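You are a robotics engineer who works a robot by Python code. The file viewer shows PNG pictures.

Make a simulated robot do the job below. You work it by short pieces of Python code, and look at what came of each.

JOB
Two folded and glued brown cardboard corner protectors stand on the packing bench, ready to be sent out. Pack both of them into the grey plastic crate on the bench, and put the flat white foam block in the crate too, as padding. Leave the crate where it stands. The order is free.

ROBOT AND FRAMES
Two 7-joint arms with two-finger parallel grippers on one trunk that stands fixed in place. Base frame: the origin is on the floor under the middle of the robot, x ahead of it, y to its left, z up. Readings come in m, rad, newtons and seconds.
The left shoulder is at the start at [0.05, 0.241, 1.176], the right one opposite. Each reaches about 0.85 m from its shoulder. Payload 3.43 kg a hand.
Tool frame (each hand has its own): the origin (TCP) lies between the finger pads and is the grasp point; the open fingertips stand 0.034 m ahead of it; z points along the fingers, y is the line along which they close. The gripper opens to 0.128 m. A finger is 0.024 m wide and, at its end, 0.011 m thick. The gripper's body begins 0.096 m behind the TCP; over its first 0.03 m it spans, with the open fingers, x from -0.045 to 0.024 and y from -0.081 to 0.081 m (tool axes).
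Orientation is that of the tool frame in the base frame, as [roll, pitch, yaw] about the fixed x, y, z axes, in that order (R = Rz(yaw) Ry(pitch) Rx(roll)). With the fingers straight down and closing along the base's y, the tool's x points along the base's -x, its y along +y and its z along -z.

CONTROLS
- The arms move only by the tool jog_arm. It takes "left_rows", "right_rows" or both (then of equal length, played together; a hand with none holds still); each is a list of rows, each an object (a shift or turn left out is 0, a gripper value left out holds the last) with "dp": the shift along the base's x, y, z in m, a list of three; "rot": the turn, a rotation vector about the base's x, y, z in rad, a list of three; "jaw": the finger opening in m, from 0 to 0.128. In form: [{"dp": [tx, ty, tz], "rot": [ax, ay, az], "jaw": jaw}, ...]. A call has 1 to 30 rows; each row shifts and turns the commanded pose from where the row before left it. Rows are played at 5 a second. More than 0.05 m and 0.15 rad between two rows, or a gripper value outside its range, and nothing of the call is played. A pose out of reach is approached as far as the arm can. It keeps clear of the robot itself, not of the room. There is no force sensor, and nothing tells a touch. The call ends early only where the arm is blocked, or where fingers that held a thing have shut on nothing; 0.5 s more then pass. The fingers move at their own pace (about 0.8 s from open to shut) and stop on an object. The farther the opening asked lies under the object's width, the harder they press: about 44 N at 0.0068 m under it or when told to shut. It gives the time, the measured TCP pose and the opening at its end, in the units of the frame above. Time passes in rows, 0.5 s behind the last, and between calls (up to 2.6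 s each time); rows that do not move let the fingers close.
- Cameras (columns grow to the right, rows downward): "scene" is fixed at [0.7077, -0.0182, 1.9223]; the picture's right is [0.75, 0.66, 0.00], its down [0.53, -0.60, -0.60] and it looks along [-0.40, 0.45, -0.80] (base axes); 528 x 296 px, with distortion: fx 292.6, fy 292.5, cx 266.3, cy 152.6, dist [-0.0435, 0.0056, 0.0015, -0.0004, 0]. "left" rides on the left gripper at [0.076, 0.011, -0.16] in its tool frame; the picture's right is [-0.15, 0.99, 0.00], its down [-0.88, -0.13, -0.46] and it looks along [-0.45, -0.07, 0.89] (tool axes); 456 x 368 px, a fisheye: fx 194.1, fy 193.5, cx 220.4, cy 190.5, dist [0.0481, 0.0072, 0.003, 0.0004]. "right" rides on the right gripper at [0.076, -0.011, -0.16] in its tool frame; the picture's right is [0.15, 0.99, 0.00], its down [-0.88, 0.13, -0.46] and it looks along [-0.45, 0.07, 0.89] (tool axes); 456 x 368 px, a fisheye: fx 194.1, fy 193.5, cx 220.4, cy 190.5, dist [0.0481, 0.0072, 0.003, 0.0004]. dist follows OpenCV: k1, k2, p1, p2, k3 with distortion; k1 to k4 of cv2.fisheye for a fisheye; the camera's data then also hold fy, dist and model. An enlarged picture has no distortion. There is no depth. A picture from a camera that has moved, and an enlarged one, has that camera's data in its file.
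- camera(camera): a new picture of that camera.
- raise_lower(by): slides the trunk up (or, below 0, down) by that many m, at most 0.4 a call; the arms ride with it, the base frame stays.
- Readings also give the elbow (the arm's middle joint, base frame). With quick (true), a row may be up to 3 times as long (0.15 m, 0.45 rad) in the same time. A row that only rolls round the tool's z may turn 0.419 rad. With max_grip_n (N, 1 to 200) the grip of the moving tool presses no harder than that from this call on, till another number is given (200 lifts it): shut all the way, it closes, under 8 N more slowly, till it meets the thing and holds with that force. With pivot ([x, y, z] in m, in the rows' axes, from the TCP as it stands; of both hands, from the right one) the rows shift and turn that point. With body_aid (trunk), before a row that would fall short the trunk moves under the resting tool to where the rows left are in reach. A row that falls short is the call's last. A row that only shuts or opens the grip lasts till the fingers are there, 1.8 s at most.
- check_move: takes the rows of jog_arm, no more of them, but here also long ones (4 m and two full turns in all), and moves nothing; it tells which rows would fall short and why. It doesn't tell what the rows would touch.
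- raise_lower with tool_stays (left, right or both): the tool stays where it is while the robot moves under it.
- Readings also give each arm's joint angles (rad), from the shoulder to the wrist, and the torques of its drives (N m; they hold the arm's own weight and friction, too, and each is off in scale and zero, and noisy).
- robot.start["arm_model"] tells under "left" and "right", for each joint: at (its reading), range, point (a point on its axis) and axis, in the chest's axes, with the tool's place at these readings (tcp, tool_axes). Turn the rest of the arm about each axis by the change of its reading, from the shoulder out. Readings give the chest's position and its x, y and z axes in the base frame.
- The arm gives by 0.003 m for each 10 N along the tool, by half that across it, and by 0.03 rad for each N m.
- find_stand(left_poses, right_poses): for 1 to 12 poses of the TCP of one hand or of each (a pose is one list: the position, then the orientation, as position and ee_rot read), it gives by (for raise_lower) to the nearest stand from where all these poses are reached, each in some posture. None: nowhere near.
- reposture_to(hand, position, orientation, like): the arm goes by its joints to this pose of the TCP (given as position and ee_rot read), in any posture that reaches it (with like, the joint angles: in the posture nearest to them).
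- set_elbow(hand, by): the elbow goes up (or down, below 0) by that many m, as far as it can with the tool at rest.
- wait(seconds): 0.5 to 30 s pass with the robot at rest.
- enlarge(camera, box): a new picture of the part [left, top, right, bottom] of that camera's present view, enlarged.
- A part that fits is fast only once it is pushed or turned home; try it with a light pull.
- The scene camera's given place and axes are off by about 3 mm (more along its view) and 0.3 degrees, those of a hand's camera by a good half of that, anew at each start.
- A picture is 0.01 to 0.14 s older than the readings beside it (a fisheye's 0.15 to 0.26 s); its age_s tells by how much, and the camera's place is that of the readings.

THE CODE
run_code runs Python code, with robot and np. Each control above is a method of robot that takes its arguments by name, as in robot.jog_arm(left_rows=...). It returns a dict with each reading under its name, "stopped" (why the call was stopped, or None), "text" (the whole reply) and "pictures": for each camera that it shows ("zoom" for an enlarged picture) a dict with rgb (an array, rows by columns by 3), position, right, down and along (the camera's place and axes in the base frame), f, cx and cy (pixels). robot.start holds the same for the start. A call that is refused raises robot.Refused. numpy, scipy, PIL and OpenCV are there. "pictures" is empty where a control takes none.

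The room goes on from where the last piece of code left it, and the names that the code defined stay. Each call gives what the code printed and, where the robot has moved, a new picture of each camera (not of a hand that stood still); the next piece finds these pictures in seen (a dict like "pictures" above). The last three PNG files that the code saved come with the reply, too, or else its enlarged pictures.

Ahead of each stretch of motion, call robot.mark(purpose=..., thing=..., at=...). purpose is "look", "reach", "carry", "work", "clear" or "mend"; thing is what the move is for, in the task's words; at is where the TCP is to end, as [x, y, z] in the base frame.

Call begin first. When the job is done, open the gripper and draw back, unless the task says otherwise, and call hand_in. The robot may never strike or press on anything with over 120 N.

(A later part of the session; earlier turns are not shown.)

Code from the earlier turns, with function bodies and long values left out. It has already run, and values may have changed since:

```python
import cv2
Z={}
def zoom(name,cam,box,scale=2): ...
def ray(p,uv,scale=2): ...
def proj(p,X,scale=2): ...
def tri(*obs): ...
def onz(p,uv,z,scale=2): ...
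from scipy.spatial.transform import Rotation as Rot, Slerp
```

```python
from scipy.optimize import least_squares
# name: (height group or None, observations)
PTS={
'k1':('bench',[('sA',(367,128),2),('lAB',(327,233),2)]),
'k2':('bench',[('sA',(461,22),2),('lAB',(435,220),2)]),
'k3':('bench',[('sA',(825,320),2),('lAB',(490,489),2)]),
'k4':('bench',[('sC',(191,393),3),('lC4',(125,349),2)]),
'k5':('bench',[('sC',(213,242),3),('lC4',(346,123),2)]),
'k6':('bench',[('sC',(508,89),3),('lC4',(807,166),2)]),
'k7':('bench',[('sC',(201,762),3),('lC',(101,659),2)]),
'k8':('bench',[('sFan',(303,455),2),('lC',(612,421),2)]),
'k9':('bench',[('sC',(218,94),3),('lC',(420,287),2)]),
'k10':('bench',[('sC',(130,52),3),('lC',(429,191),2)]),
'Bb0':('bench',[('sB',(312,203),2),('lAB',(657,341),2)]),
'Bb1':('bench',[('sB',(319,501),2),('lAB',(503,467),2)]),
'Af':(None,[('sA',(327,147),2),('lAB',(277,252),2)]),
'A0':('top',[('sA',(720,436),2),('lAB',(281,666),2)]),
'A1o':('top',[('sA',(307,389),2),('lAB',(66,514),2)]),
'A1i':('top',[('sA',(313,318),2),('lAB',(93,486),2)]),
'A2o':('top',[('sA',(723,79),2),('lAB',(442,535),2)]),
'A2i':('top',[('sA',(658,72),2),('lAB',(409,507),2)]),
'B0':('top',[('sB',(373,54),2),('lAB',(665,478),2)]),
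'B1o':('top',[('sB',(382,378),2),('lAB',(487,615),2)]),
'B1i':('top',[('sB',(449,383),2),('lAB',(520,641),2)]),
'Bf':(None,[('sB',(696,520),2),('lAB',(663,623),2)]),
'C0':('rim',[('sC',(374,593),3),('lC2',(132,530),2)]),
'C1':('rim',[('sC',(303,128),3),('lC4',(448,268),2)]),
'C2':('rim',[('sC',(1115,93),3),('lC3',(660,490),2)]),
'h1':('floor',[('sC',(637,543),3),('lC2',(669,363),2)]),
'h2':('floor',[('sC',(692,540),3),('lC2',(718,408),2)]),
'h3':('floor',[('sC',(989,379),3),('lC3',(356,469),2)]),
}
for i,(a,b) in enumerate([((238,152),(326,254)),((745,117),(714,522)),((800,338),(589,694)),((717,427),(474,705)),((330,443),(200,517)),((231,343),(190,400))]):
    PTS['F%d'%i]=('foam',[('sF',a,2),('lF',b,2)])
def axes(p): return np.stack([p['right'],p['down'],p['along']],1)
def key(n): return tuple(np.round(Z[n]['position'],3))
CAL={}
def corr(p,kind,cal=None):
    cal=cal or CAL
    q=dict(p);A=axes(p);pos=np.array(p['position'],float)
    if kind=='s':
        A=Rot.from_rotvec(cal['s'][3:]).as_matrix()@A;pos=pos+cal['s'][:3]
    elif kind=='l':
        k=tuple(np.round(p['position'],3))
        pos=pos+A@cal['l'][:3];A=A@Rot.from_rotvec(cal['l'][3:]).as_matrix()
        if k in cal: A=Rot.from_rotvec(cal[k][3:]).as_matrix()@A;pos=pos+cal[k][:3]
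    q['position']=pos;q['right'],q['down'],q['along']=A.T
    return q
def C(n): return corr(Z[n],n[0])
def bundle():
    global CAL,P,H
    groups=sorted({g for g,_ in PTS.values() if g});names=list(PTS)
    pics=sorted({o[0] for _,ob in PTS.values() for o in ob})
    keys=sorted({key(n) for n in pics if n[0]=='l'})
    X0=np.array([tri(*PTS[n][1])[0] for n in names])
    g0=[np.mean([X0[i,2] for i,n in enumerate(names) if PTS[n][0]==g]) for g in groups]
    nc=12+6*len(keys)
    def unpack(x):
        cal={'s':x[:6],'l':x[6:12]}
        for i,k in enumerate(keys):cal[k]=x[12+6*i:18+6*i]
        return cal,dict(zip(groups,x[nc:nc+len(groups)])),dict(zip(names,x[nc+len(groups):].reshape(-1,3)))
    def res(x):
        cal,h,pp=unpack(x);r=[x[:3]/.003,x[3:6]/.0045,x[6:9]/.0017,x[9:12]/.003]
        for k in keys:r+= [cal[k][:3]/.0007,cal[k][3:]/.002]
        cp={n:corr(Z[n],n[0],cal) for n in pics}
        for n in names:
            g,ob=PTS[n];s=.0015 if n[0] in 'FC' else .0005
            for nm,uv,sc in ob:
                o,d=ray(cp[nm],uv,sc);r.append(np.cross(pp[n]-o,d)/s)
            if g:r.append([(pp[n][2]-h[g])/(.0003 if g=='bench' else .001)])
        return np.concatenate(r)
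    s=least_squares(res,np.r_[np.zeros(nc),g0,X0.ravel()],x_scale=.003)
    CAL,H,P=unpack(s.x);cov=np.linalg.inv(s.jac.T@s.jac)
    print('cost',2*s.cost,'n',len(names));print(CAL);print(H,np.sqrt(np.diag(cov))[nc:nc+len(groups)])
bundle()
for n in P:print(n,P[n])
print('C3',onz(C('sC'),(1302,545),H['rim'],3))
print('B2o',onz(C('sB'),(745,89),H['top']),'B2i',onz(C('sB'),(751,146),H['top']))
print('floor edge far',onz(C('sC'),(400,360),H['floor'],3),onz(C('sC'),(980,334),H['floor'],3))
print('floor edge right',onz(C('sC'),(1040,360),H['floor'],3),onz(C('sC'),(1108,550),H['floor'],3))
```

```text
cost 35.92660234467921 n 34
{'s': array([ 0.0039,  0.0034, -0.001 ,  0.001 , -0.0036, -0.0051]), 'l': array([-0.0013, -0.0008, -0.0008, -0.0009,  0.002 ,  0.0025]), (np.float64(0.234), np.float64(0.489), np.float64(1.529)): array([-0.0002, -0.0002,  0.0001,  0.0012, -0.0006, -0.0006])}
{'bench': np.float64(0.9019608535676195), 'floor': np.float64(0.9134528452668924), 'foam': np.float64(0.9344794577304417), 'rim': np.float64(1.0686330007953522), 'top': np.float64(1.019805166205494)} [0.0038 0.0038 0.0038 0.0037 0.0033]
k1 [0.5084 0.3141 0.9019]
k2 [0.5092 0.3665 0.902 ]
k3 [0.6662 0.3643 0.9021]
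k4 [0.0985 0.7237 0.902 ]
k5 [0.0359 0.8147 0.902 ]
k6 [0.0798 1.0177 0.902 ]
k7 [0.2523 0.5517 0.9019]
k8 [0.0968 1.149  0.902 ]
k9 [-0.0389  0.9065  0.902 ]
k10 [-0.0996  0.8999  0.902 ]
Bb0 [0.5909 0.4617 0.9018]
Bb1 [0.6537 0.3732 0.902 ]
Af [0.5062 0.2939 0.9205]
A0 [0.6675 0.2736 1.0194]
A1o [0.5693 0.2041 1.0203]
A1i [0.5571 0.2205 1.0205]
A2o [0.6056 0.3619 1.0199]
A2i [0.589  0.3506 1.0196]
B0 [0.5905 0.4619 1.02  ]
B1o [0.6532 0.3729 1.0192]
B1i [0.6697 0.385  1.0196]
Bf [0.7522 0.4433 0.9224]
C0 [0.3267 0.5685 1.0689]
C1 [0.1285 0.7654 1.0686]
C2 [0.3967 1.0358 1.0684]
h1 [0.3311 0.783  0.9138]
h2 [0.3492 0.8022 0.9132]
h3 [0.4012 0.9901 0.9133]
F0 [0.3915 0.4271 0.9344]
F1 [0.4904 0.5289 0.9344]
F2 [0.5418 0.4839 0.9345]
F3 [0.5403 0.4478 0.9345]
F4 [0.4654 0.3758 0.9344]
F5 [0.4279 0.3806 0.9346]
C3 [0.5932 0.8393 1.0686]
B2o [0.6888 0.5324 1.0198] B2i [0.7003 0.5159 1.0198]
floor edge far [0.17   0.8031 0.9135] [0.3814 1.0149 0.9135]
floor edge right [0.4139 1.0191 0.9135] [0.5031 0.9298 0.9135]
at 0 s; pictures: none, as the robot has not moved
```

```python
def ori(psi,lean=0):
    a,l=np.radians(psi),np.radians(lean)
    z=np.array([np.sin(l)*np.cos(a),np.sin(l)*np.sin(a),-np.cos(l)]);x=np.array([np.cos(l)*np.cos(a),np.cos(l)*np.sin(a),np.sin(l)])
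    return Rot.from_matrix(np.stack([x,np.cross(z,x),z],1))
last=robot.start
def now(): return np.array(last['left_position']),Rot.from_euler('xyz',last['left_ee_rot'])
def state():
    p,R=now();M=R.as_matrix()
    psi=np.degrees(np.arctan2(M[0,1],-M[1,1]))%360
    if psi>270:psi-=360
    return np.r_[p,psi,np.degrees(np.arcsin(M[2,0]))]
from scipy.ndimage import gaussian_filter1d
def path(wps,step=.045,ang=.135,blend=.04,jaw=None,nmin=3):
    """wps: [x,y,z,psi,lean]; rounded corners, eased ends"""
    W=np.array([state()]+[np.array(w,float) for w in wps])
    pts=[W[0]]
    for i in range(1,len(W)-1):
        la=np.linalg.norm(W[i,:3]-W[i-1,:3]);lb=np.linalg.norm(W[i+1,:3]-W[i,:3])
        b=blend[i-1] if np.ndim(blend) else blend
        a=W[i]+(W[i-1]-W[i])*min(b/la,.5 if i>1 else 1);c=W[i]+(W[i+1]-W[i])*min(b/lb,.5 if i<len(W)-2 else 1)
        pts+=list(np.linspace(pts[-1],a,40)[1:])
        pts+=[(1-t)**2*a+2*t*(1-t)*W[i]+t*t*c for t in np.linspace(0,1,30)[1:]]
    pts+=list(np.linspace(pts[-1],W[-1],40)[1:]);pts=np.array(pts)
    d=np.diff(pts,axis=0)
    s=np.r_[0,np.cumsum(np.maximum(np.linalg.norm(d[:,:3],axis=1)/step,np.radians(np.linalg.norm(d[:,3:],axis=1))/ang)+1e-9)]
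    n=nmin
    while True:
        k=np.arange(n);w=np.minimum(1,np.minimum(k+.7,n-k-.3)/2.7)
        if w.sum()>=s[-1]:break
        n+=1
    t=np.cumsum(w)/w.sum()*s[-1]
    Q=np.stack([np.interp(t,s,pts[:,j]) for j in range(5)],1)
    p,R=now();rows=[];j0=last['left_gripper_width']
    for i,q in enumerate(Q):
        R2=ori(q[3],q[4]);row={'dp':[float(v) for v in q[:3]-p],'rot':[float(v) for v in (R2*R.inv()).as_rotvec()]}
        if jaw is not None and i>=jaw[1]*n: row['jaw']=float(jaw[0])
        rows.append(row);p,R=q[:3],R2
    return rows,Q
def go(rows,**kw):
    global last
    last=robot.jog_arm(left_rows=rows,**kw)
    print('stopped',last['stopped'],'t',last['time'],'state',state(),'rot',last['left_ee_rot'],'jaw',last['left_gripper_width'])
    print(' q',last['left_joint angles'],'tau',last['left_joint torques'],'elbow',last['left_elbow'],'chest',last['chest position'])
    return last
def crate_frame():
    global C0,U,V
    c3=onz(C('sC'),(1302,545),H['rim'],3)
    U=(c3-P['C0'])+(P['C2']-P['C1']);U[2]=0;U/=np.linalg.norm(U);V=np.array([-U[1],U[0],0])
    C0=(P['C0']+P['C1']+P['C2']+c3)/4-.19*U-.14*V;C0[2]=0
    print('crate',C0,np.degrees(np.arctan2(U[1],U[0])),[uvz(x) for x in (P['C0'],P['C1'],P['C2'],c3)])
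def uvz(x): return np.array([(x-C0)@U,(x-C0)@V,x[2]])
def cr(u,v,z): return C0+u*U+v*V+[0,0,z]
crate_frame()
def pose(p,psi,lean): return [float(v) for v in np.r_[p,ori(psi,lean).as_euler('xyz')]]
plan=[([.468,.445,.943],45,26),(cr(.232,.14,.955),45,26),([.635,.482,1.01],35.6,20),(cr(.08,.118,1.022),45,20),([.632,.307,1.008],125.3,0),(cr(.14,.2,1.02),135,0)]
print(robot.find_stand(left_poses=[pose(*a) for a in plan])['text'])
def longrows(L):
    p,R=now();rows=[]
    for q,psi,lean in L:
        R2=ori(psi,lean);rows.append({'dp':[float(v) for v in np.array(q)-p],'rot':[float(v) for v in (R2*R.inv()).as_rotvec()]});p,R=np.array(q),R2
    return rows
L=[]
for (q,psi,lean),zz in zip(plan,[1.15,1.15,1.22,1.22,1.22,1.22]):
    up=[q[0],q[1],zz];L+=[(up,psi,lean),(q,psi,lean),(up,psi,lean)]
print(robot.check_move(left_rows=longrows(L[:14]))['text'])
print(state())
```

```text
crate [0.3273 0.5687 0.    ] 45.33922341649597 [array([-0.0006,  0.0003,  1.0689]), array([0.0002, 0.2797, 1.0686]), array([0.381 , 0.279 , 1.0684]), array([0.3794, 0.001 , 1.0686])]
by: None
left hand would fall short: row 7, 13, 14 (row 7: the arm is stretched; short by 0.005 m and 0.0 rad; another posture of the arm reaches the last pose; with body_aid the robot looks for a place from which the rows are in reach)
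[  0.3102   0.4757   1.3699 180.034   -0.    ]
at 0 s; pictures: scene
```

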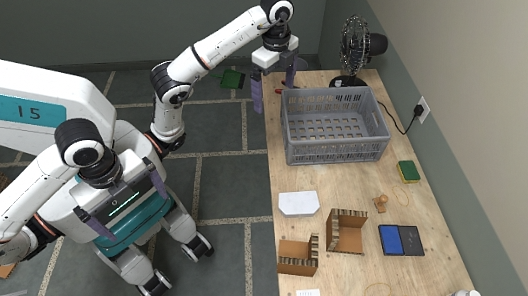

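```python
SH=np.array([.0493,.241,1.1769])
def wd(q,psi,lean): return np.linalg.norm(np.array(q)-.236*ori(psi,lean).as_matrix()[:,2]-SH)
for a in plan+[([.607,.243,1.008],35.3,0),([.607,.243,1.008],35.3,15),([.632,.307,1.008],-54.7,0),([.635,.482,1.19],35.6,20),([.635,.482,1.21],35.6,25),([.632,.307,1.2],125.3,0),([.622,.321,1.2],-54.7,15)]:
    r=robot.find_stand(left_poses=[pose(*a)])
    print(a,round(wd(*a),3),r['text'])
```

```text
([0.468, 0.445, 0.943], 45, 26) 0.37 by: 0.0
(array([0.3908, 0.8321, 0.955 ]), 45, 26) 0.583 by: None
([0.635, 0.482, 1.01], 35.6, 20) 0.558 by: 0.0
(array([0.2996, 0.7085, 1.022 ]), 45, 20) 0.459 by: 0.0
([0.632, 0.307, 1.008], 125.3, 0) 0.59 by: None
(array([0.2834, 0.8089, 1.02  ]), 135, 0) 0.619 by: None
([0.607, 0.243, 1.008], 35.3, 0) 0.562 by: 0.0
([0.607, 0.243, 1.008], 35.3, 15) 0.512 by: 0.0
([0.632, 0.307, 1.008], -54.7, 0) 0.59 by: None
([0.635, 0.482, 1.19], 35.6, 20) 0.603 by: None
([0.635, 0.482, 1.21], 35.6, 25) 0.591 by: None
([0.632, 0.307, 1.2], 125.3, 0) 0.641 by: None
([0.622, 0.321, 1.2], -54.7, 15) 0.607 by: None
at 0 s; pictures: scene
```

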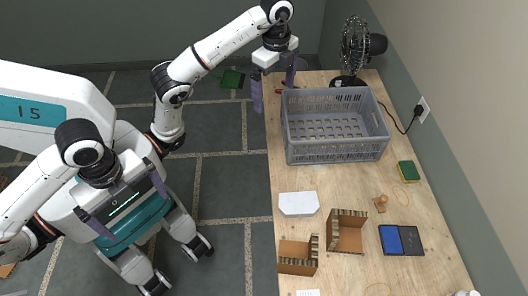

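```python
robot.mark(purpose='reach',thing='flat white foam block',at=[.461,.434,.944])
rows,Q=path([[.40,.39,1.13,75,20],[.436,.409,1.016,45,26]],blend=.1,ang=.14)
print(len(rows),robot.check_move(left_rows=rows)['text'])
go(rows)
zoom('l2F','left',[130,110,310,260])
```

```text
20 left hand would fall short: row 14, 15, 16, 17, 18 (row 14: the arm would meet the robot's body; short by 0.02 m and 0.122 rad; another posture of the arm reaches the last pose; with body_aid the robot looks for a place from which the rows are in reach)
stopped None t 3.6 state [ 0.3871  0.4071  1.1569 89.2482 17.4179] rot [-3.136, -0.304, 1.556] jaw 0.1277
 q [2.852, -0.279, 2.562, 1.819, 0.138, 1.073, 1.012] tau [11.91, -1.79, -1.35, -5.53, -0.45, -0.14, 0.04] elbow [0.1543, 0.1683, 1.4619] chest [-0.0008, -0.0001, 1.1771]
l2F 2.25 times; it has an f, cx and cy of its own (456, 456, 3) 437.2 229.1 243.1
at 4 s; pictures: scene, left, l2F.png
```

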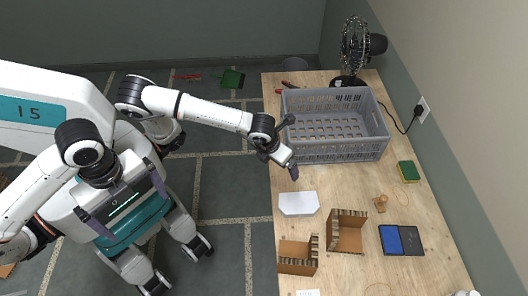

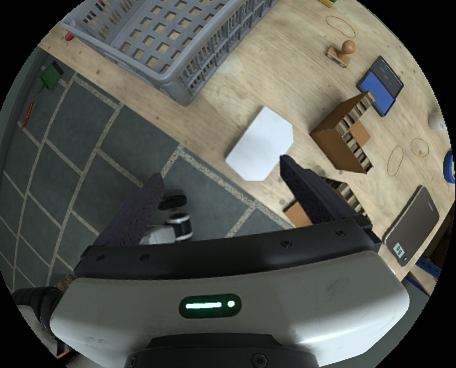

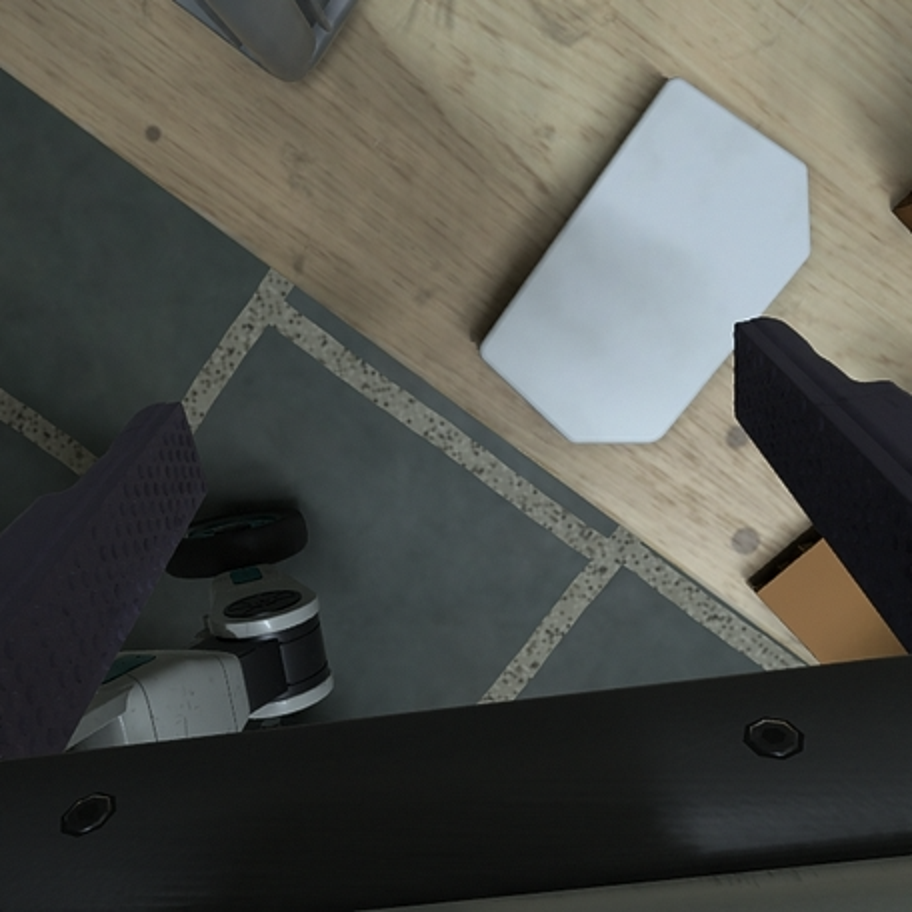

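```python
print(last['text'])
def chk(rows): return robot.check_move(left_rows=rows)['text']
for w in ([[.436,.409,1.016,45,26],[.461,.434,.944,45,26]],[[.461,.434,1.016,45,26],[.461,.434,.944,45,26]],[[.45,.423,1.016,45,26],[.461,.434,.944,45,26]]):
    rows,Q=path(w,blend=.02,ang=.14);print(len(rows),chk(rows))
zoom('l2C','left',[60,0,200,110]);zoom('l2B','left',[290,75,390,180]);zoom('l2C2','left',[110,0,210,70])
```

```text
time: 3.6
left_position: [0.3871, 0.4071, 1.1569]
left_ee_rot: [-3.136, -0.304, 1.556]
left_gripper_width: 0.1277
left_joint angles: [2.852, -0.279, 2.562, 1.819, 0.138, 1.073, 1.012]
left_joint torques: [11.91, -1.79, -1.35, -5.53, -0.45, -0.14, 0.04]
left_elbow: [0.1543, 0.1683, 1.4619]
left hand out of reach, approached as far as the arm can: row 14 (row 14: the arm would meet the robot's body; short by 0.021 m and 0.122 rad)
right_position: [0.3039, 0.0048, 1.3352]
right_ee_rot: [3.139, -0.003, 3.139]
right_gripper_width: 0.1279
right_joint angles: [2.51, 0.096, -1.48, 1.182, -0.696, 2.009, -1.799]
right_joint torques: [9.5, 4.94, 3.42, -4.37, 0.02, -0.07, -0.03]
right_elbow: [0.2336, -0.2514, 1.4273]
left joints allow a turn about the tool's z of: [4.014, 0.0]
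trunk travel left (down, up): [-0.348, 0.053]
chest position: [-0.0008, -0.0001, 1.1771]
chest axes: [[1.0, 0.0, 0.0001], [0.0, 1.0, 0.0], [-0.0001, 0.0, 1.0]]
10 left hand would fall short: row 1, 2, 3, 4, 5, 6 (row 1: the arm would meet the robot's body; short by 0.006 m and 0.035 rad; another posture of the arm reaches the last pose; with body_aid the robot looks for a place from which the rows are in reach)
10 every row is in reach
10 left hand would fall short: row 1 (row 1: the arm would meet the robot's body; short by 0.004 m and 0.017 rad; another posture of the arm reaches the last pose; with body_aid the robot looks for a place from which the rows are in reach)
l2C 1.16 times; it has an f, cx and cy of its own (456, 456, 3) 224.2 480.7 480.7
l2B 2.58 times; it has an f, cx and cy of its own (456, 456, 3) 500.0 -186.5 461.3
l2C2 2.74 times; it has an f, cx and cy of its own (456, 456, 3) 531.6 483.3 828.7
at 4 s; pictures: scene, l2C.png, l2B.png, l2C2.png
```

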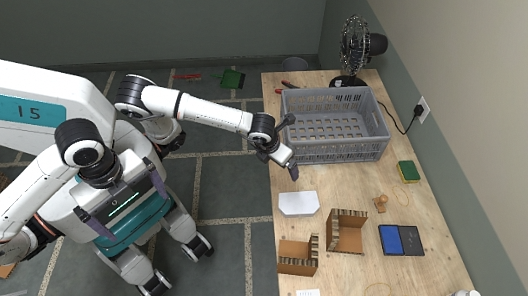

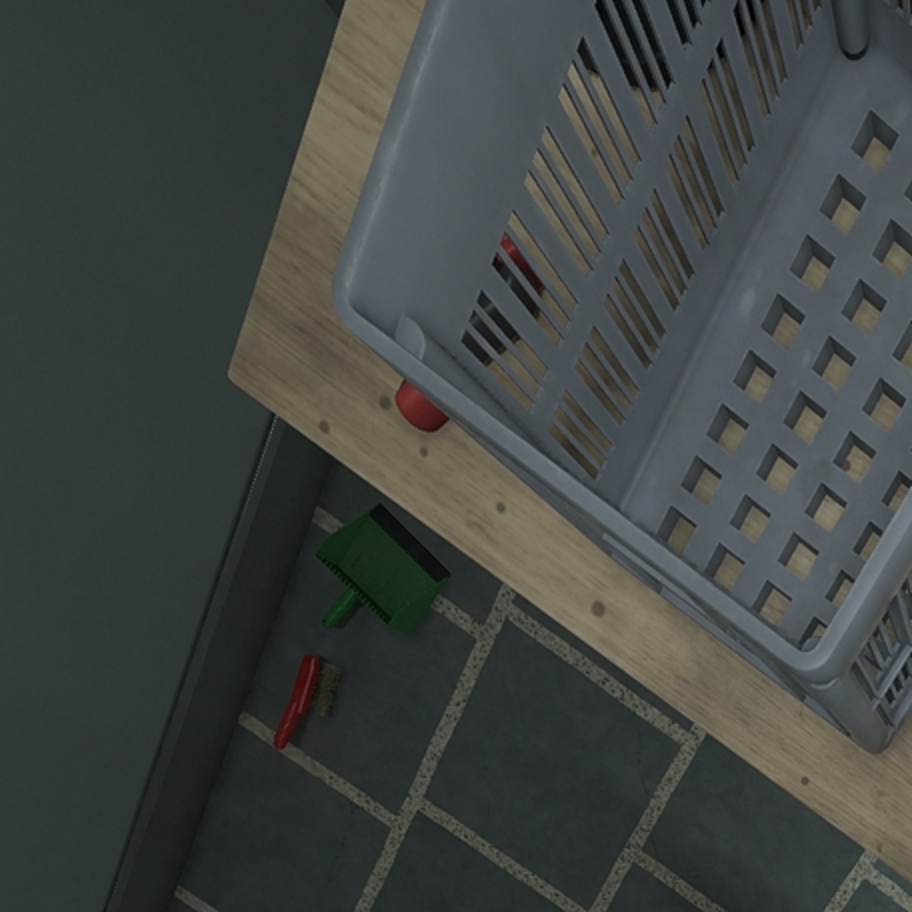

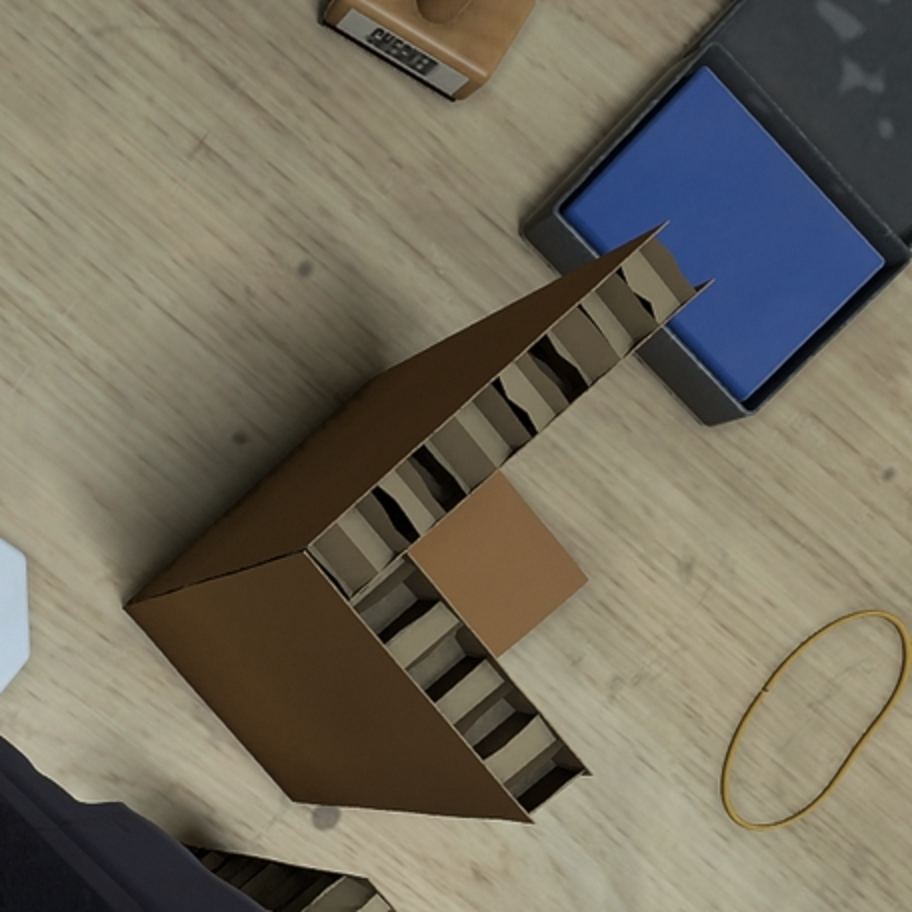

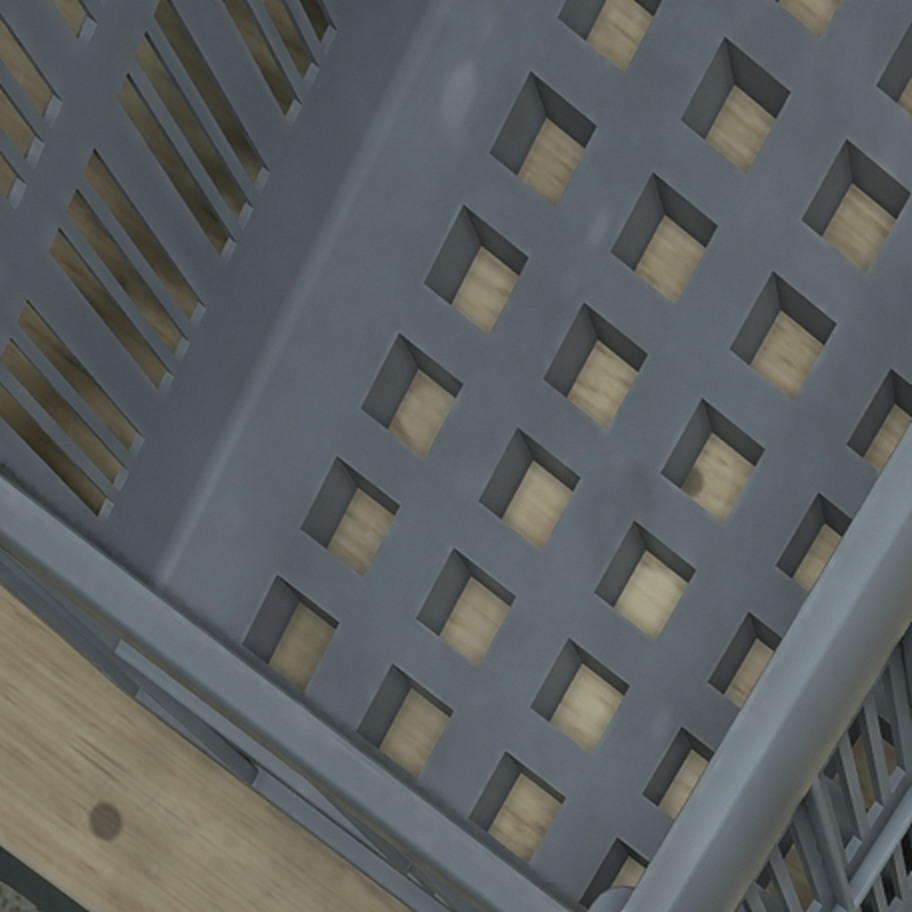

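```python
def add(pic,d,sc=2):
    for n,uv in d.items():
        if n in P: print(n,uv,proj(C(pic),P[n],sc)[0].round(1),end=' | ')
        PTS[n][1].append((pic,uv,sc))
    print()
PTS['B2o']=('top',[('sB',(745,89),2)]);PTS['B2i']=('top',[('sB',(751,146),2)])
add('l2F',{'k7':(153,133),'k1':(745,541),'F0':(481,352),'F1':(678,77),'F2':(807,165),'F3':(809,252),'F4':(658,441),'F5':(573,441),'Af':(757,590)})
add('l2C',{'k4':(598,608),'k5':(501,507),'k9':(385,402),'k10':(324,427),'C0':(810,657),'C1':(345,304),'h3':(871,111)})
add('l2B',{'B0':(305,549),'Bb0':(124,607),'Bb1':(293,801),'B1o':(535,823),'B1i':(592,775),'B2o':(668,221),'B2i':(714,280),'Bf':(588,579),'k3':(326,817)})
add('l2C2',{'h1':(661,471),'h2':(703,399)})
bundle()
for n in P:
    if n[0]!='k':print(n,P[n])
crate_frame()
print('floor edge',uvz(onz(C('l2C2'),(165,575),H['floor'])),uvz(onz(C('l2C2'),(440,10),H['floor'])))
L=[([.461,.434,1.016],45,26),([.461,.434,.944],45,26),([.475,.448,1.14],45,26),(cr(.16,.1,1.14),45,26),(cr(.222,.14,1.02),45,26),(cr(.222,.14,.955),45,26)]
print(chk(longrows(L)))
```

```text
k7 (153, 133) [153.3 131.7] | k1 (745, 541) [749.6 541.2] | F0 (481, 352) [482.4 351.6] | F1 (678, 77) [678.8  74.4] | F2 (807, 165) [811.7 164.2] | F3 (809, 252) [815.2 251.1] | F4 (658, 441) [660.8 439.8] | F5 (573, 441) [576.8 441.7] | Af (757, 590) [760.  591.6] | 
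k4 (598, 608) [596.5 606.7] | k5 (501, 507) [498.1 503.9] | k9 (385, 402) [380.8 397.5] | k10 (324, 427) [319.3 423.2] | C0 (810, 657) [811.8 653.6] | C1 (345, 304) [345.  298.5] | h3 (871, 111) [871.2 100.4] | 
B0 (305, 549) [313.5 548.7] | Bb0 (124, 607) [130.5 605.9] | Bb1 (293, 801) [299.9 799.9] | B1o (535, 823) [539.9 821.4] | B1i (592, 775) [599.5 772.6] | Bf (588, 579) [596.  578.1] | k3 (326, 817) [332.2 816.6] | 
h1 (661, 471) [663.3 463.5] | h2 (703, 399) [705.1 386.5] | 
cost 53.766974603125824 n 36
{'s': array([ 0.0051,  0.0032, -0.001 ,  0.0008, -0.0024, -0.0054]), 'l': array([ 0.0001, -0.0008, -0.0011,  0.0009,  0.0008,  0.0022]), (np.float64(0.234), np.float64(0.489), np.float64(1.529)): array([-0.0003,  0.    , -0.0002,  0.0014, -0.0006, -0.0006]), (np.float64(0.4), np.float64(0.433), np.float64(1.331)): array([ 0.    , -0.0002,  0.0003,  0.0009,  0.0006,  0.0001])}
{'bench': np.float64(0.8992500063762788), 'floor': np.float64(0.9106186494627653), 'foam': np.float64(0.9321805411437822), 'rim': np.float64(1.0673815308326944), 'top': np.float64(1.017874375783521)} [0.0026 0.0028 0.0028 0.0028 0.0023]
Bb0 [0.5907 0.4627 0.8991]
Bb1 [0.6535 0.3738 0.8993]
Af [0.5059 0.2945 0.918 ]
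A0 [0.6677 0.274  1.0173]
A1o [0.5691 0.2043 1.0183]
A1i [0.557  0.2208 1.0185]
A2o [0.6056 0.3625 1.0178]
A2i [0.589  0.3512 1.0175]
B0 [0.5904 0.4629 1.0179]
B1o [0.6535 0.3733 1.0175]
B1i [0.6699 0.3854 1.0177]
Bf [0.7525 0.4442 0.9196]
C0 [0.3259 0.5694 1.0675]
C1 [0.127  0.767  1.0675]
C2 [0.3964 1.0376 1.0671]
h1 [0.3301 0.7852 0.9112]
h2 [0.3483 0.8042 0.9104]
h3 [0.4006 0.9928 0.9103]
F0 [0.3911 0.4279 0.9322]
F1 [0.4905 0.5297 0.9322]
F2 [0.5416 0.485  0.9322]
F3 [0.5398 0.4487 0.9321]
F4 [0.4651 0.3763 0.9322]
F5 [0.4273 0.3814 0.9323]
B2o [0.689  0.5333 1.0178]
B2i [0.7007 0.5163 1.0183]
crate [0.3263 0.5701 0.    ] 45.23842975959467 [array([-0.0008, -0.0002,  1.0675]), array([-0.0005,  0.2802,  1.0675]), array([0.3813, 0.2795, 1.0671]), array([0.38  , 0.0005, 1.0674])]
floor edge [0.0306 0.2796 0.9106] [0.2213 0.2789 0.9106]
left hand would fall short: row 3 (row 3: the arm would meet the robot's body; short by 0.171 m and 0.0 rad; another posture of the arm reaches the last pose; with body_aid the robot looks for a place from which the rows are in reach)
at 4 s; pictures: scene
```

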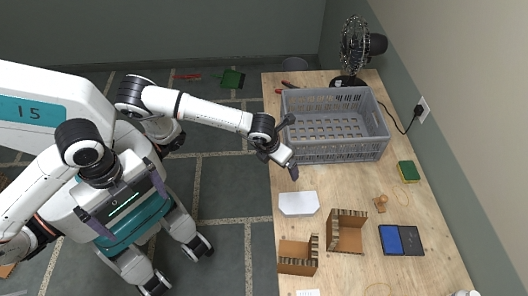

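```python
AM=robot.start['arm_model']['left'];RG=np.array(AM['range'])
def fk(q):
    R=np.eye(3);t=np.zeros(3);pts=[]
    for i in range(7):
        p=np.array(AM['point'][i]);pts.append(R@p+t)
        a=np.array(AM['axis'][i]);Ri=Rot.from_rotvec(a/np.linalg.norm(a)*(q[i]-AM['at'][i])).as_matrix()
        t=t+R@(p-Ri@p);R=R@Ri
    c=np.array(last['chest position'])
    return R@np.array(AM['tcp'])+t+c,Rot.from_matrix(R@np.array(AM['tool_axes']).T),np.array(pts)+c
def swivel(pts):
    a=pts[5]-pts[1];a/=np.linalg.norm(a);l=np.cross([0,0,1],a);l/=np.linalg.norm(l);u=np.cross(a,l);e=pts[3]-pts[1]
    return np.degrees(np.arctan2(e@l,e@u))
def ik(p,R,sw,q0):
    def r(q):
        a,B,pts=fk(q);return np.r_[a-p,.3*(B*R.inv()).as_rotvec(),.002*(swivel(pts)-sw)]
    return least_squares(r,np.clip(q0,RG[:,0]+.01,RG[:,1]-.01),bounds=(RG[:,0],RG[:,1])).x
def sim(q,L):
    q=np.array(q,float)
    for p,psi,lean in L:
        for n in range(25,0,-1):
            a,B,pts=fk(q);e=np.r_[np.array(p)-a,(ori(psi,lean)*B.inv()).as_rotvec()]/n
            J=[]
            for i in range(7):
                d=q.copy();d[i]+=1e-5;a2,B2,_=fk(d);J.append(np.r_[a2-a,(B2*B.inv()).as_rotvec()]/1e-5)
            q=q+np.linalg.pinv(np.array(J).T)@e
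        a,B,pts=fk(q);print('  ',a.round(3),'q',q.round(2),'elbow',pts[3].round(3),'sw',round(swivel(pts)))
q0=np.array(last['left_joint angles']);print(fk(q0)[0],swivel(fk(q0)[2]))
PRE=np.array([.44,.413,1.02])
for sw in (20,35,50):
    q=ik(PRE,ori(45,26),sw,q0);print(sw,q,fk(q)[2][3])
    print('  way',[fk(q0+(q-q0)*t)[0].round(3) for t in (.25,.5,.75)],[fk(q0+(q-q0)*t)[1].as_matrix()[:,2].round(2) for t in (.5,)])
    sim(q,L[1:]+[(cr(.16,.1,1.14),45,26),([.6,.46,1.12],35.6,24),([.635,.482,1.01],35.6,24),([.55,.5,1.2],40,24),(cr(.08,.115,1.2),45,24),(cr(.08,.115,1.02),45,24),([.607,.243,1.008],35.3,24),([.55,.35,1.2],40,24),(cr(.08,.165,1.2),45,24)])
```

```text
[0.3866 0.4073 1.1577] -25.929486362808536
20 [ 2.756   0.0072  2.5656  2.1292  0.6679  0.3007 -0.342 ] [0.1813 0.2542 1.458 ]
  way [array([0.407, 0.41 , 1.118]), array([0.422, 0.417, 1.085]), array([0.426, 0.43 , 1.056])] [array([ 0.24,  0.17, -0.96])]
   [0.461 0.434 0.944] q [ 2.44 -0.03  2.71  2.01  0.78  0.1  -0.24] elbow [0.263 0.241 1.402] sw -17
   [0.475 0.448 1.14 ] q [ 2.66 -0.29  2.38  1.78  0.6   0.77 -0.08] elbow [0.202 0.167 1.437] sw -33
   [0.368 0.754 1.14 ] q [ 2.67  0.52  2.08  1.15  0.4   0.91 -0.48] elbow [0.176 0.41  1.405] sw -11
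   [0.383 0.826 1.02 ] q [ 2.35  0.85  2.28  0.8   0.43  0.86 -0.51] elbow [0.195 0.485 1.303] sw -11
   [0.383 0.826 0.955] q [ 2.23  0.92  2.4   0.82  0.45  0.73 -0.55] elbow [0.199 0.495 1.274] sw -10
   [0.368 0.754 1.14 ] q [ 2.67  0.52  2.08  1.15  0.4   0.92 -0.48] elbow [0.177 0.409 1.405] sw -11
   [0.6  0.46 1.12] q [ 2.35 -0.07  2.43  1.21  0.55  0.93 -0.03] elbow [0.28  0.233 1.385] sw -32
   [0.635 0.482 1.01 ] q [ 2.11  0.03  2.48  1.09  0.6   0.77 -0.03] elbow [0.323 0.264 1.322] sw -31
   [0.55 0.5  1.2 ] q [ 2.5  -0.04  2.32  1.19  0.5   1.09 -0.04] elbow [0.247 0.244 1.417] sw -31
   [0.301 0.708 1.2  ] q [ 2.89  0.34  1.97  1.36  0.31  1.01 -0.51] elbow [0.127 0.361 1.453] sw -7
   [0.301 0.708 1.02 ] q [ 2.83  0.56  2.08  1.65  0.35  0.49 -0.63] elbow [0.137 0.419 1.416] sw -1
   [0.606 0.242 1.008] q [ 2.28 -0.52  2.65  1.44  0.66  0.71  0.31] elbow [0.268 0.095 1.342] sw -40
   [0.55 0.35 1.2 ] q [ 2.61 -0.36  2.48  1.4   0.51  1.08  0.18] elbow [0.213 0.144 1.423] sw -39
   [0.265 0.743 1.199] q [ 2.99  0.45  1.95  1.26  0.19  1.04 -0.52] elbow [0.099 0.393 1.444] sw 1
35 [ 2.9089  0.202   2.5656  2.1972  0.272   0.1896 -0.1223] [0.1351 0.314  1.4666]
  way [array([0.396, 0.428, 1.122]), array([0.401, 0.444, 1.088]), array([0.402, 0.454, 1.056])] [array([ 0.24,  0.2 , -0.95])]
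   [0.461 0.434 0.944] q [2.45 0.   2.73 2.01 0.44 0.08 0.08] elbow [0.26  0.25  1.405] sw -14
   [0.475 0.448 1.14 ] q [ 2.75 -0.18  2.53  1.78  0.34  0.71  0.12] elbow [0.181 0.198 1.455] sw -23
   [0.368 0.754 1.14 ] q [ 2.78  0.58  2.2   1.15  0.13  0.88 -0.33] elbow [0.148 0.425 1.408] sw 1
   [0.383 0.826 1.02 ] q [ 2.45  0.91  2.42  0.8   0.14  0.83 -0.39] elbow [0.175 0.495 1.305] sw 2
   [0.383 0.826 0.955] q [ 2.32  0.98  2.52  0.82  0.16  0.71 -0.42] elbow [0.179 0.505 1.276] sw 2
   [0.368 0.754 1.14 ] q [ 2.78  0.58  2.2   1.15  0.14  0.89 -0.34] elbow [0.149 0.424 1.407] sw 1
   [0.6  0.46 1.12] q [2.42 0.02 2.59 1.21 0.31 0.88 0.1 ] elbow [0.266 0.259 1.399] sw -20
   [0.635 0.482 1.01 ] q [2.16 0.12 2.64 1.09 0.34 0.72 0.1 ] elbow [0.314 0.286 1.334] sw -20
   [0.55 0.5  1.2 ] q [2.57 0.05 2.49 1.19 0.26 1.04 0.09] elbow [0.229 0.268 1.429] sw -19
   [0.301 0.708 1.2  ] q [ 3.02  0.39  2.09  1.36  0.06  0.98 -0.35] elbow [0.094 0.376 1.453] sw 5
   [0.301 0.708 1.02 ] q [ 2.94  0.61  2.12  1.65  0.05  0.47 -0.4 ] elbow [0.109 0.432 1.414] sw 7
   [0.606 0.242 1.008] q [ 2.33 -0.43  2.79  1.44  0.44  0.66  0.45] elbow [0.269 0.118 1.359] sw -31
   [0.55 0.35 1.2 ] q [ 2.67 -0.26  2.64  1.4   0.31  1.03  0.31] elbow [0.201 0.17  1.439] sw -29
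   [0.265 0.743 1.199] q [ 3.1   0.49  2.05  1.26 -0.03  1.03 -0.39] elbow [0.07  0.404 1.441] sw 12
50 [ 2.9671  0.3335  2.5656  2.2164 -0.2597  0.1318  0.3137] [0.116  0.3529 1.4591]
  way [array([0.383, 0.45 , 1.124]), array([0.382, 0.475, 1.086]), array([0.384, 0.481, 1.048])] [array([ 0.19,  0.28, -0.94])]
   [0.461 0.434 0.944] q [ 2.47  0.04  2.76  2.01 -0.06  0.08  0.56] elbow [0.257 0.26  1.407] sw -12
   [0.475 0.448 1.14 ] q [ 2.86  0.01  2.72  1.78 -0.1   0.68  0.46] elbow [0.154 0.252 1.469] sw -7
   [0.368 0.754 1.14 ] q [ 2.95  0.7   2.39  1.15 -0.3   0.9  -0.09] elbow [0.106 0.451 1.399] sw 21
   [0.383 0.826 1.02 ] q [ 2.59  1.02  2.62  0.8  -0.3   0.84 -0.21] elbow [0.145 0.511 1.298] sw 22
   [0.383 0.826 0.955] q [ 2.44  1.09  2.72  0.82 -0.29  0.72 -0.22] elbow [0.15  0.52  1.269] sw 21
   [0.368 0.754 1.14 ] q [ 2.94  0.69  2.38  1.15 -0.29  0.9  -0.1 ] elbow [0.108 0.45  1.399] sw 20
   [0.6  0.46 1.12] q [ 2.49  0.18  2.85  1.21 -0.1   0.86  0.34] elbow [0.248 0.303 1.408] sw -2
   [0.635 0.482 1.01 ] q [ 2.22  0.26  2.89  1.09 -0.09  0.71  0.34] elbow [0.299 0.324 1.342] sw -3
   [0.55 0.5  1.2 ] q [ 2.66  0.21  2.76  1.19 -0.13  1.03  0.31] elbow [0.204 0.313 1.437] sw 0
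   [0.301 0.708 1.2  ] q [ 3.21  0.51  2.27  1.36 -0.34  1.01 -0.09] elbow [0.045 0.407 1.44 ] sw 25
   [0.301 0.708 1.02 ] q [ 3.11  0.7   2.17  1.65 -0.42  0.5  -0.04] elbow [0.068 0.453 1.403] sw 20
   [0.606 0.242 1.008] q [ 2.37 -0.25  3.02  1.44 -0.02  0.62  0.76] elbow [0.272 0.166 1.38 ] sw -15
   [0.55 0.35 1.2 ] q [ 2.75 -0.06  2.91  1.4  -0.08  1.01  0.57] elbow [0.185 0.227 1.456] sw -9
   [0.265 0.743 1.199] q [ 3.3   0.6   2.23  1.26 -0.43  1.08 -0.15] elbow [0.023 0.43  1.422] sw 32
at 4 s; pictures: none, as the robot has not moved
```

```python
G=np.array([.461,.435,.942]);print(uvz(G))
LF=[([.461,.435,1.016],45,26),(G,45,26),(G+[0,.005,.03],45,26),(cr(.11,-.11,1.14),45,26),(cr(.18,.1,1.14),45,26),(cr(.222,.14,1.02),45,26),(cr(.222,.14,.955),45,26),(cr(.18,.13,1.14),45,26)]
print('foam',chk(longrows(LF)))
for lean in (20,24):
    GB=np.array([.637,.484,1.008])
    LB=[(cr(.14,-.1,1.14),38,lean),(GB+[-.015,-.01,.07],35.5,lean),(GB,35.5,lean),(GB+[-.01,0,.05],35.5,lean),(cr(.1,-.13,1.2),42,lean),(cr(.08,.115,1.2),45,lean),(cr(.08,.115,1.02),45,lean)]
    print('B',lean,chk(longrows(LF+LB)))
for lean in (0,8,12,15,20):
  for s in (0,.015):
    GA=np.array([.605,.242,1.008])+s*np.array([.816,.578,0])
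    LA=[(cr(.08,.115,1.14),45,20),(cr(.08,-.1,1.14),40,20),(GA+[0,0,.07],35.3,lean),(GA,35.3,lean),(GA+[0,.005,.04],35.3,lean),(cr(.05,-.2,1.2),42,lean),(cr(.08+s,.165,1.2),45,lean),(cr(.08+s,.165,1.02),45,lean)]
    print('A',lean,s,round(wd(GA,35.3,lean),3),round(wd(*LA[-2]),3),chk(longrows(LF+LA)))
```

```text
[-0.0011 -0.1907  0.942 ]
foam every row is in reach
B 20 every row is in reach
B 24 every row is in reach
A 0 0 0.56 0.605 every row is in reach
A 0 0.015 0.572 0.618 left hand would fall short: row 15 (row 15: the arm is stretched; short by 0.01 m and 0.0 rad; another posture of the arm reaches the last pose; with body_aid the robot looks for a place from which the rows are in reach)
A 8 0 0.533 0.577 left hand would fall short: row 11, 12, 13, 14 (row 11: the arm would meet the robot's body; short by 0.211 m and 0.122 rad; another posture of the arm reaches the last pose; with body_aid the robot looks for a place from which the rows are in reach)
A 8 0.015 0.545 0.589 left hand would fall short: row 11, 12, 13 (row 11: the arm would meet the robot's body; short by 0.048 m and 0.035 rad; another posture of the arm reaches the last pose; with body_aid the robot looks for a place from which the rows are in reach)
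A 12 0 0.52 0.562 left hand would fall short: row 11, 12, 13, 14 (row 11: the arm would meet the robot's body; short by 0.221 m and 0.105 rad; another posture of the arm reaches the last pose; with body_aid the robot looks for a place from which the rows are in reach)
A 12 0.015 0.532 0.574 left hand would fall short: row 11, 12, 13, 14 (row 11: the arm would meet the robot's body; short by 0.219 m and 0.105 rad; another posture of the arm reaches the last pose; with body_aid the robot looks for a place from which the rows are in reach)
A 15 0 0.51 0.551 left hand would fall short: row 11, 12, 13, 14 (row 11: the arm would meet the robot's body; short by 0.233 m and 0.07 rad; another posture of the arm reaches the last pose; with body_aid the robot looks for a place from which the rows are in reach)
A 15 0.015 0.522 0.563 left hand would fall short: row 11, 12, 13, 14 (row 11: the arm would meet the robot's body; short by 0.21 m and 0.07 rad; another posture of the arm reaches the last pose; with body_aid the robot looks for a place from which the rows are in reach)
A 20 0 0.495 0.532 left hand would fall short: row 11, 12, 13, 14 (row 11: the arm would meet the robot's body; short by 0.233 m and 0.052 rad; another posture of the arm reaches the last pose; with body_aid the robot looks for a place from which the rows are in reach)
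A 20 0.015 0.506 0.544 left hand would fall short: row 11, 12, 13, 14 (row 11: the arm would meet the robot's body; short by 0.241 m and 0.052 rad; another posture of the arm reaches the last pose; with body_aid the robot looks for a place from which the rows are in reach)
at 4 s; pictures: scene
```

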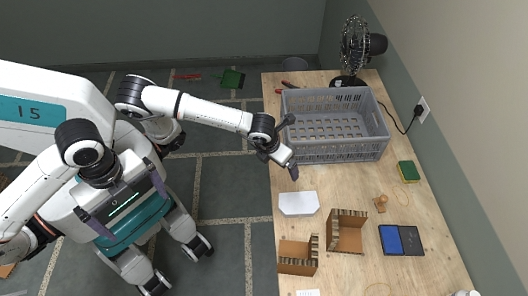

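```python
def safe_go(rows,**kw):
    t=chk(rows);print(len(rows),t)
    if 'every row is in reach' not in t: raise RuntimeError('not moved')
    return go(rows,**kw)
robot.mark(purpose='reach',thing='flat white foam block',at=[float(v) for v in G])
rows,Q=path([[.462,.436,1.016,45,26],[*G,45,26]],blend=.03,ang=.14)
print(Q)
safe_go(rows)
zoom('s3F','scene',[260,160,345,230]);zoom('l3F','left',[130,90,310,260])
```

```text
[[ 0.3902  0.4083  1.151  87.41   17.7744]
 [ 0.3978  0.4112  1.1368 82.9459 18.6403]
 [ 0.4098  0.4158  1.1143 75.8558 20.0154]
 [ 0.4218  0.4205  1.0917 68.7657 21.3906]
 [ 0.4338  0.4251  1.0691 61.6756 22.7657]
 [ 0.4458  0.4297  1.0465 54.5856 24.1408]
 [ 0.4576  0.4343  1.0181 47.5294 25.5094]
 [ 0.4615  0.4355  0.978  45.     26.    ]
 [ 0.4611  0.4351  0.9525 45.     26.    ]
 [ 0.461   0.435   0.942  45.     26.    ]]
10 every row is in reach
stopped None t 6.2 state [ 0.461   0.4352  0.9417 44.8054 25.7831] rot [3.137, -0.45, 0.784] jaw 0.1277
 q [2.339, -0.197, 2.56, 2.018, 1.417, 0.298, -0.764] tau [17.17, -1.67, -1.85, -2.54, 0.13, -0.49, 0.09] elbow [0.2819, 0.1912, 1.3768] chest [-0.0008, -0.0002, 1.1772]
s3F 4.21 times; it has an f, cx and cy of its own (296, 528, 3) 1231.9 110.5 -31.3
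l3F 2.18 times; it has an f, cx and cy of its own (456, 456, 3) 423.5 229.0 271.2
at 6 s; pictures: scene, left, s3F.png, l3F.png
```

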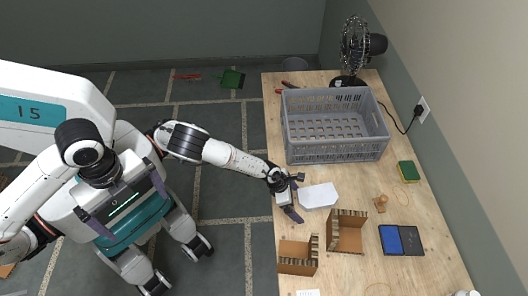

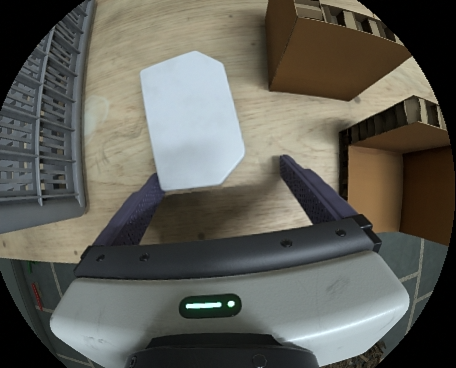

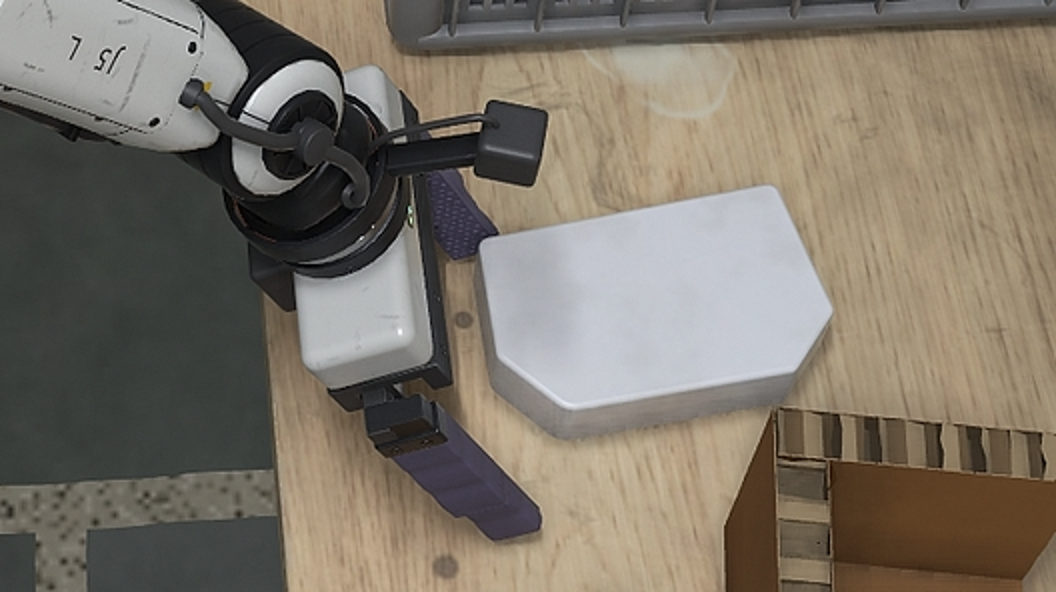

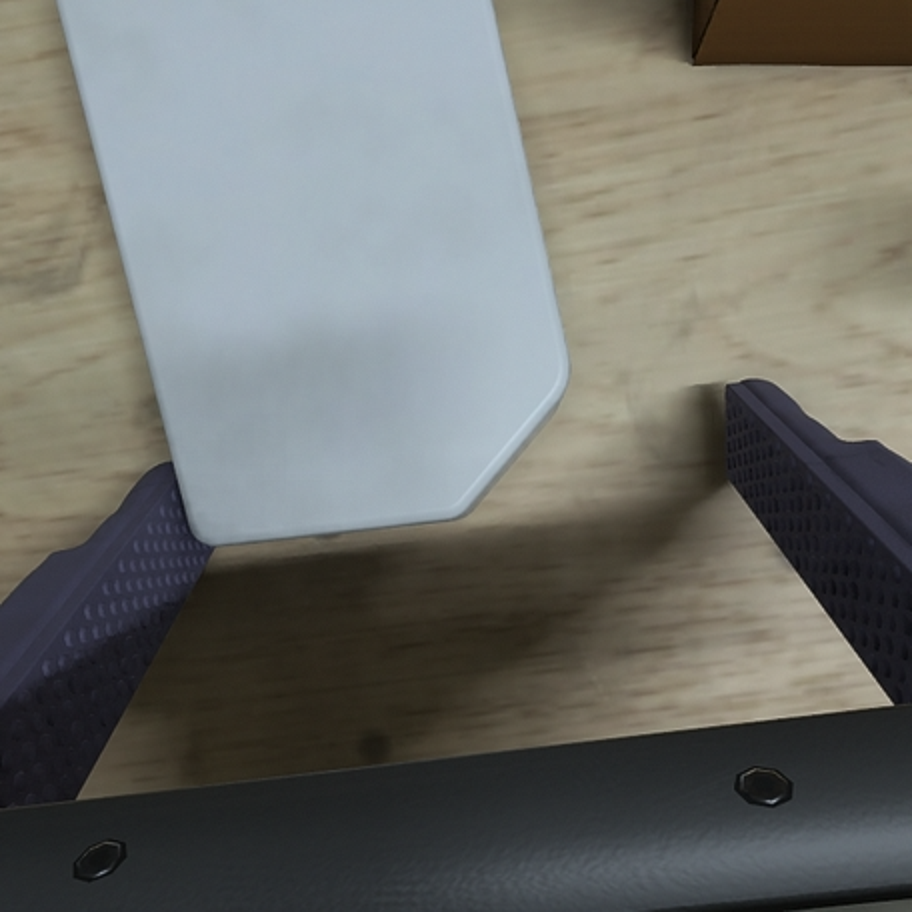

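```python
Z['l3']=seen['left']
FN=[onz(C('s3F'),uv,H['foam']) for uv in [(479,238),(775,184),(833,312),(797,371),(571,409),(497,355)]]
for i,f in enumerate(FN):print(f,uvz(f),'was',uvz(P['F%d'%i]))
print(tri((C('s3F'),(479,238)),(C('l3F'),(197,535))),tri((C('s3F'),(571,409)),(C('l3F'),(563,380))),tri((C('s3F'),(497,355)),(C('l3F'),(461,510))))
p,R=now()
for s in (-1,1):
    for x in (-.012,.012):
        X=p+R.apply([x,s*.064,.034]);print('tip',X,uvz(X),proj(C('s3F'),X),proj(C('l3F'),X))
print('Bb0',proj(C('l3F'),P['Bb0']))
zoom('s4all','scene',[260,175,390,290]);zoom('l4F','left',[120,35,290,205]);zoom('l4A','left',[330,90,450,240])
```

```text
[0.4293 0.49   0.9322] [ 0.0156 -0.1295  0.9322] was [-0.0553 -0.1461  0.9322]
[0.5152 0.6041 0.9322] [ 0.1572 -0.1101  0.9322] was [ 0.087  -0.145   0.9322]
[0.5722 0.5652 0.9322] [ 0.1697 -0.178   0.9322] was [ 0.0911 -0.2128  0.9322]
[0.5764 0.5298 0.9322] [ 0.1475 -0.2059  0.9322] was [ 0.0641 -0.237   0.9321]
[0.5122 0.4487 0.9322] [ 0.0447 -0.2174  0.9322] was [-0.0399 -0.235   0.9322]
[0.4718 0.4481 0.9322] [ 0.0159 -0.1892  0.9322] was [-0.0629 -0.2045  0.9323]
(array([0.434 , 0.475 , 0.9609]), np.float64(0.0034)) (array([0.5063, 0.4435, 0.931 ]), np.float64(0.0079)) (array([0.4692, 0.4409, 0.942 ]), np.float64(0.0056))
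tip [0.4188 0.4833 0.9056] [ 0.0035 -0.1268  0.9056] [[447.7717 262.8105]] [[222.1804 546.5712]]
tip [0.4341 0.4986 0.916 ] [ 0.0251 -0.1269  0.916 ] [[495.6514 249.2577]] [[195.4155 460.0105]]
tip [0.509  0.3925 0.9061] [ 0.0026 -0.2548  0.9061] [[481.6475 519.469 ]] [[726.6617 479.232 ]]
tip [0.5243 0.4078 0.9166] [ 0.0242 -0.2549  0.9166] [[533.2038 506.7464]] [[726.4302 385.3037]]
Bb0 [[697.0649  52.536 ]]
s4all 2.53 times; it has an f, cx and cy of its own (296, 528, 3) 740.5 112.7 -56.8
l4F 2.01 times; it has an f, cx and cy of its own (456, 456, 3) 390.1 274.6 424.2
l4A 0.55 times; it has an f, cx and cy of its own (456, 456, 3) 106.3 227.8 227.8
at 6 s; pictures: s4all.png, l4F.png, l4A.png
```

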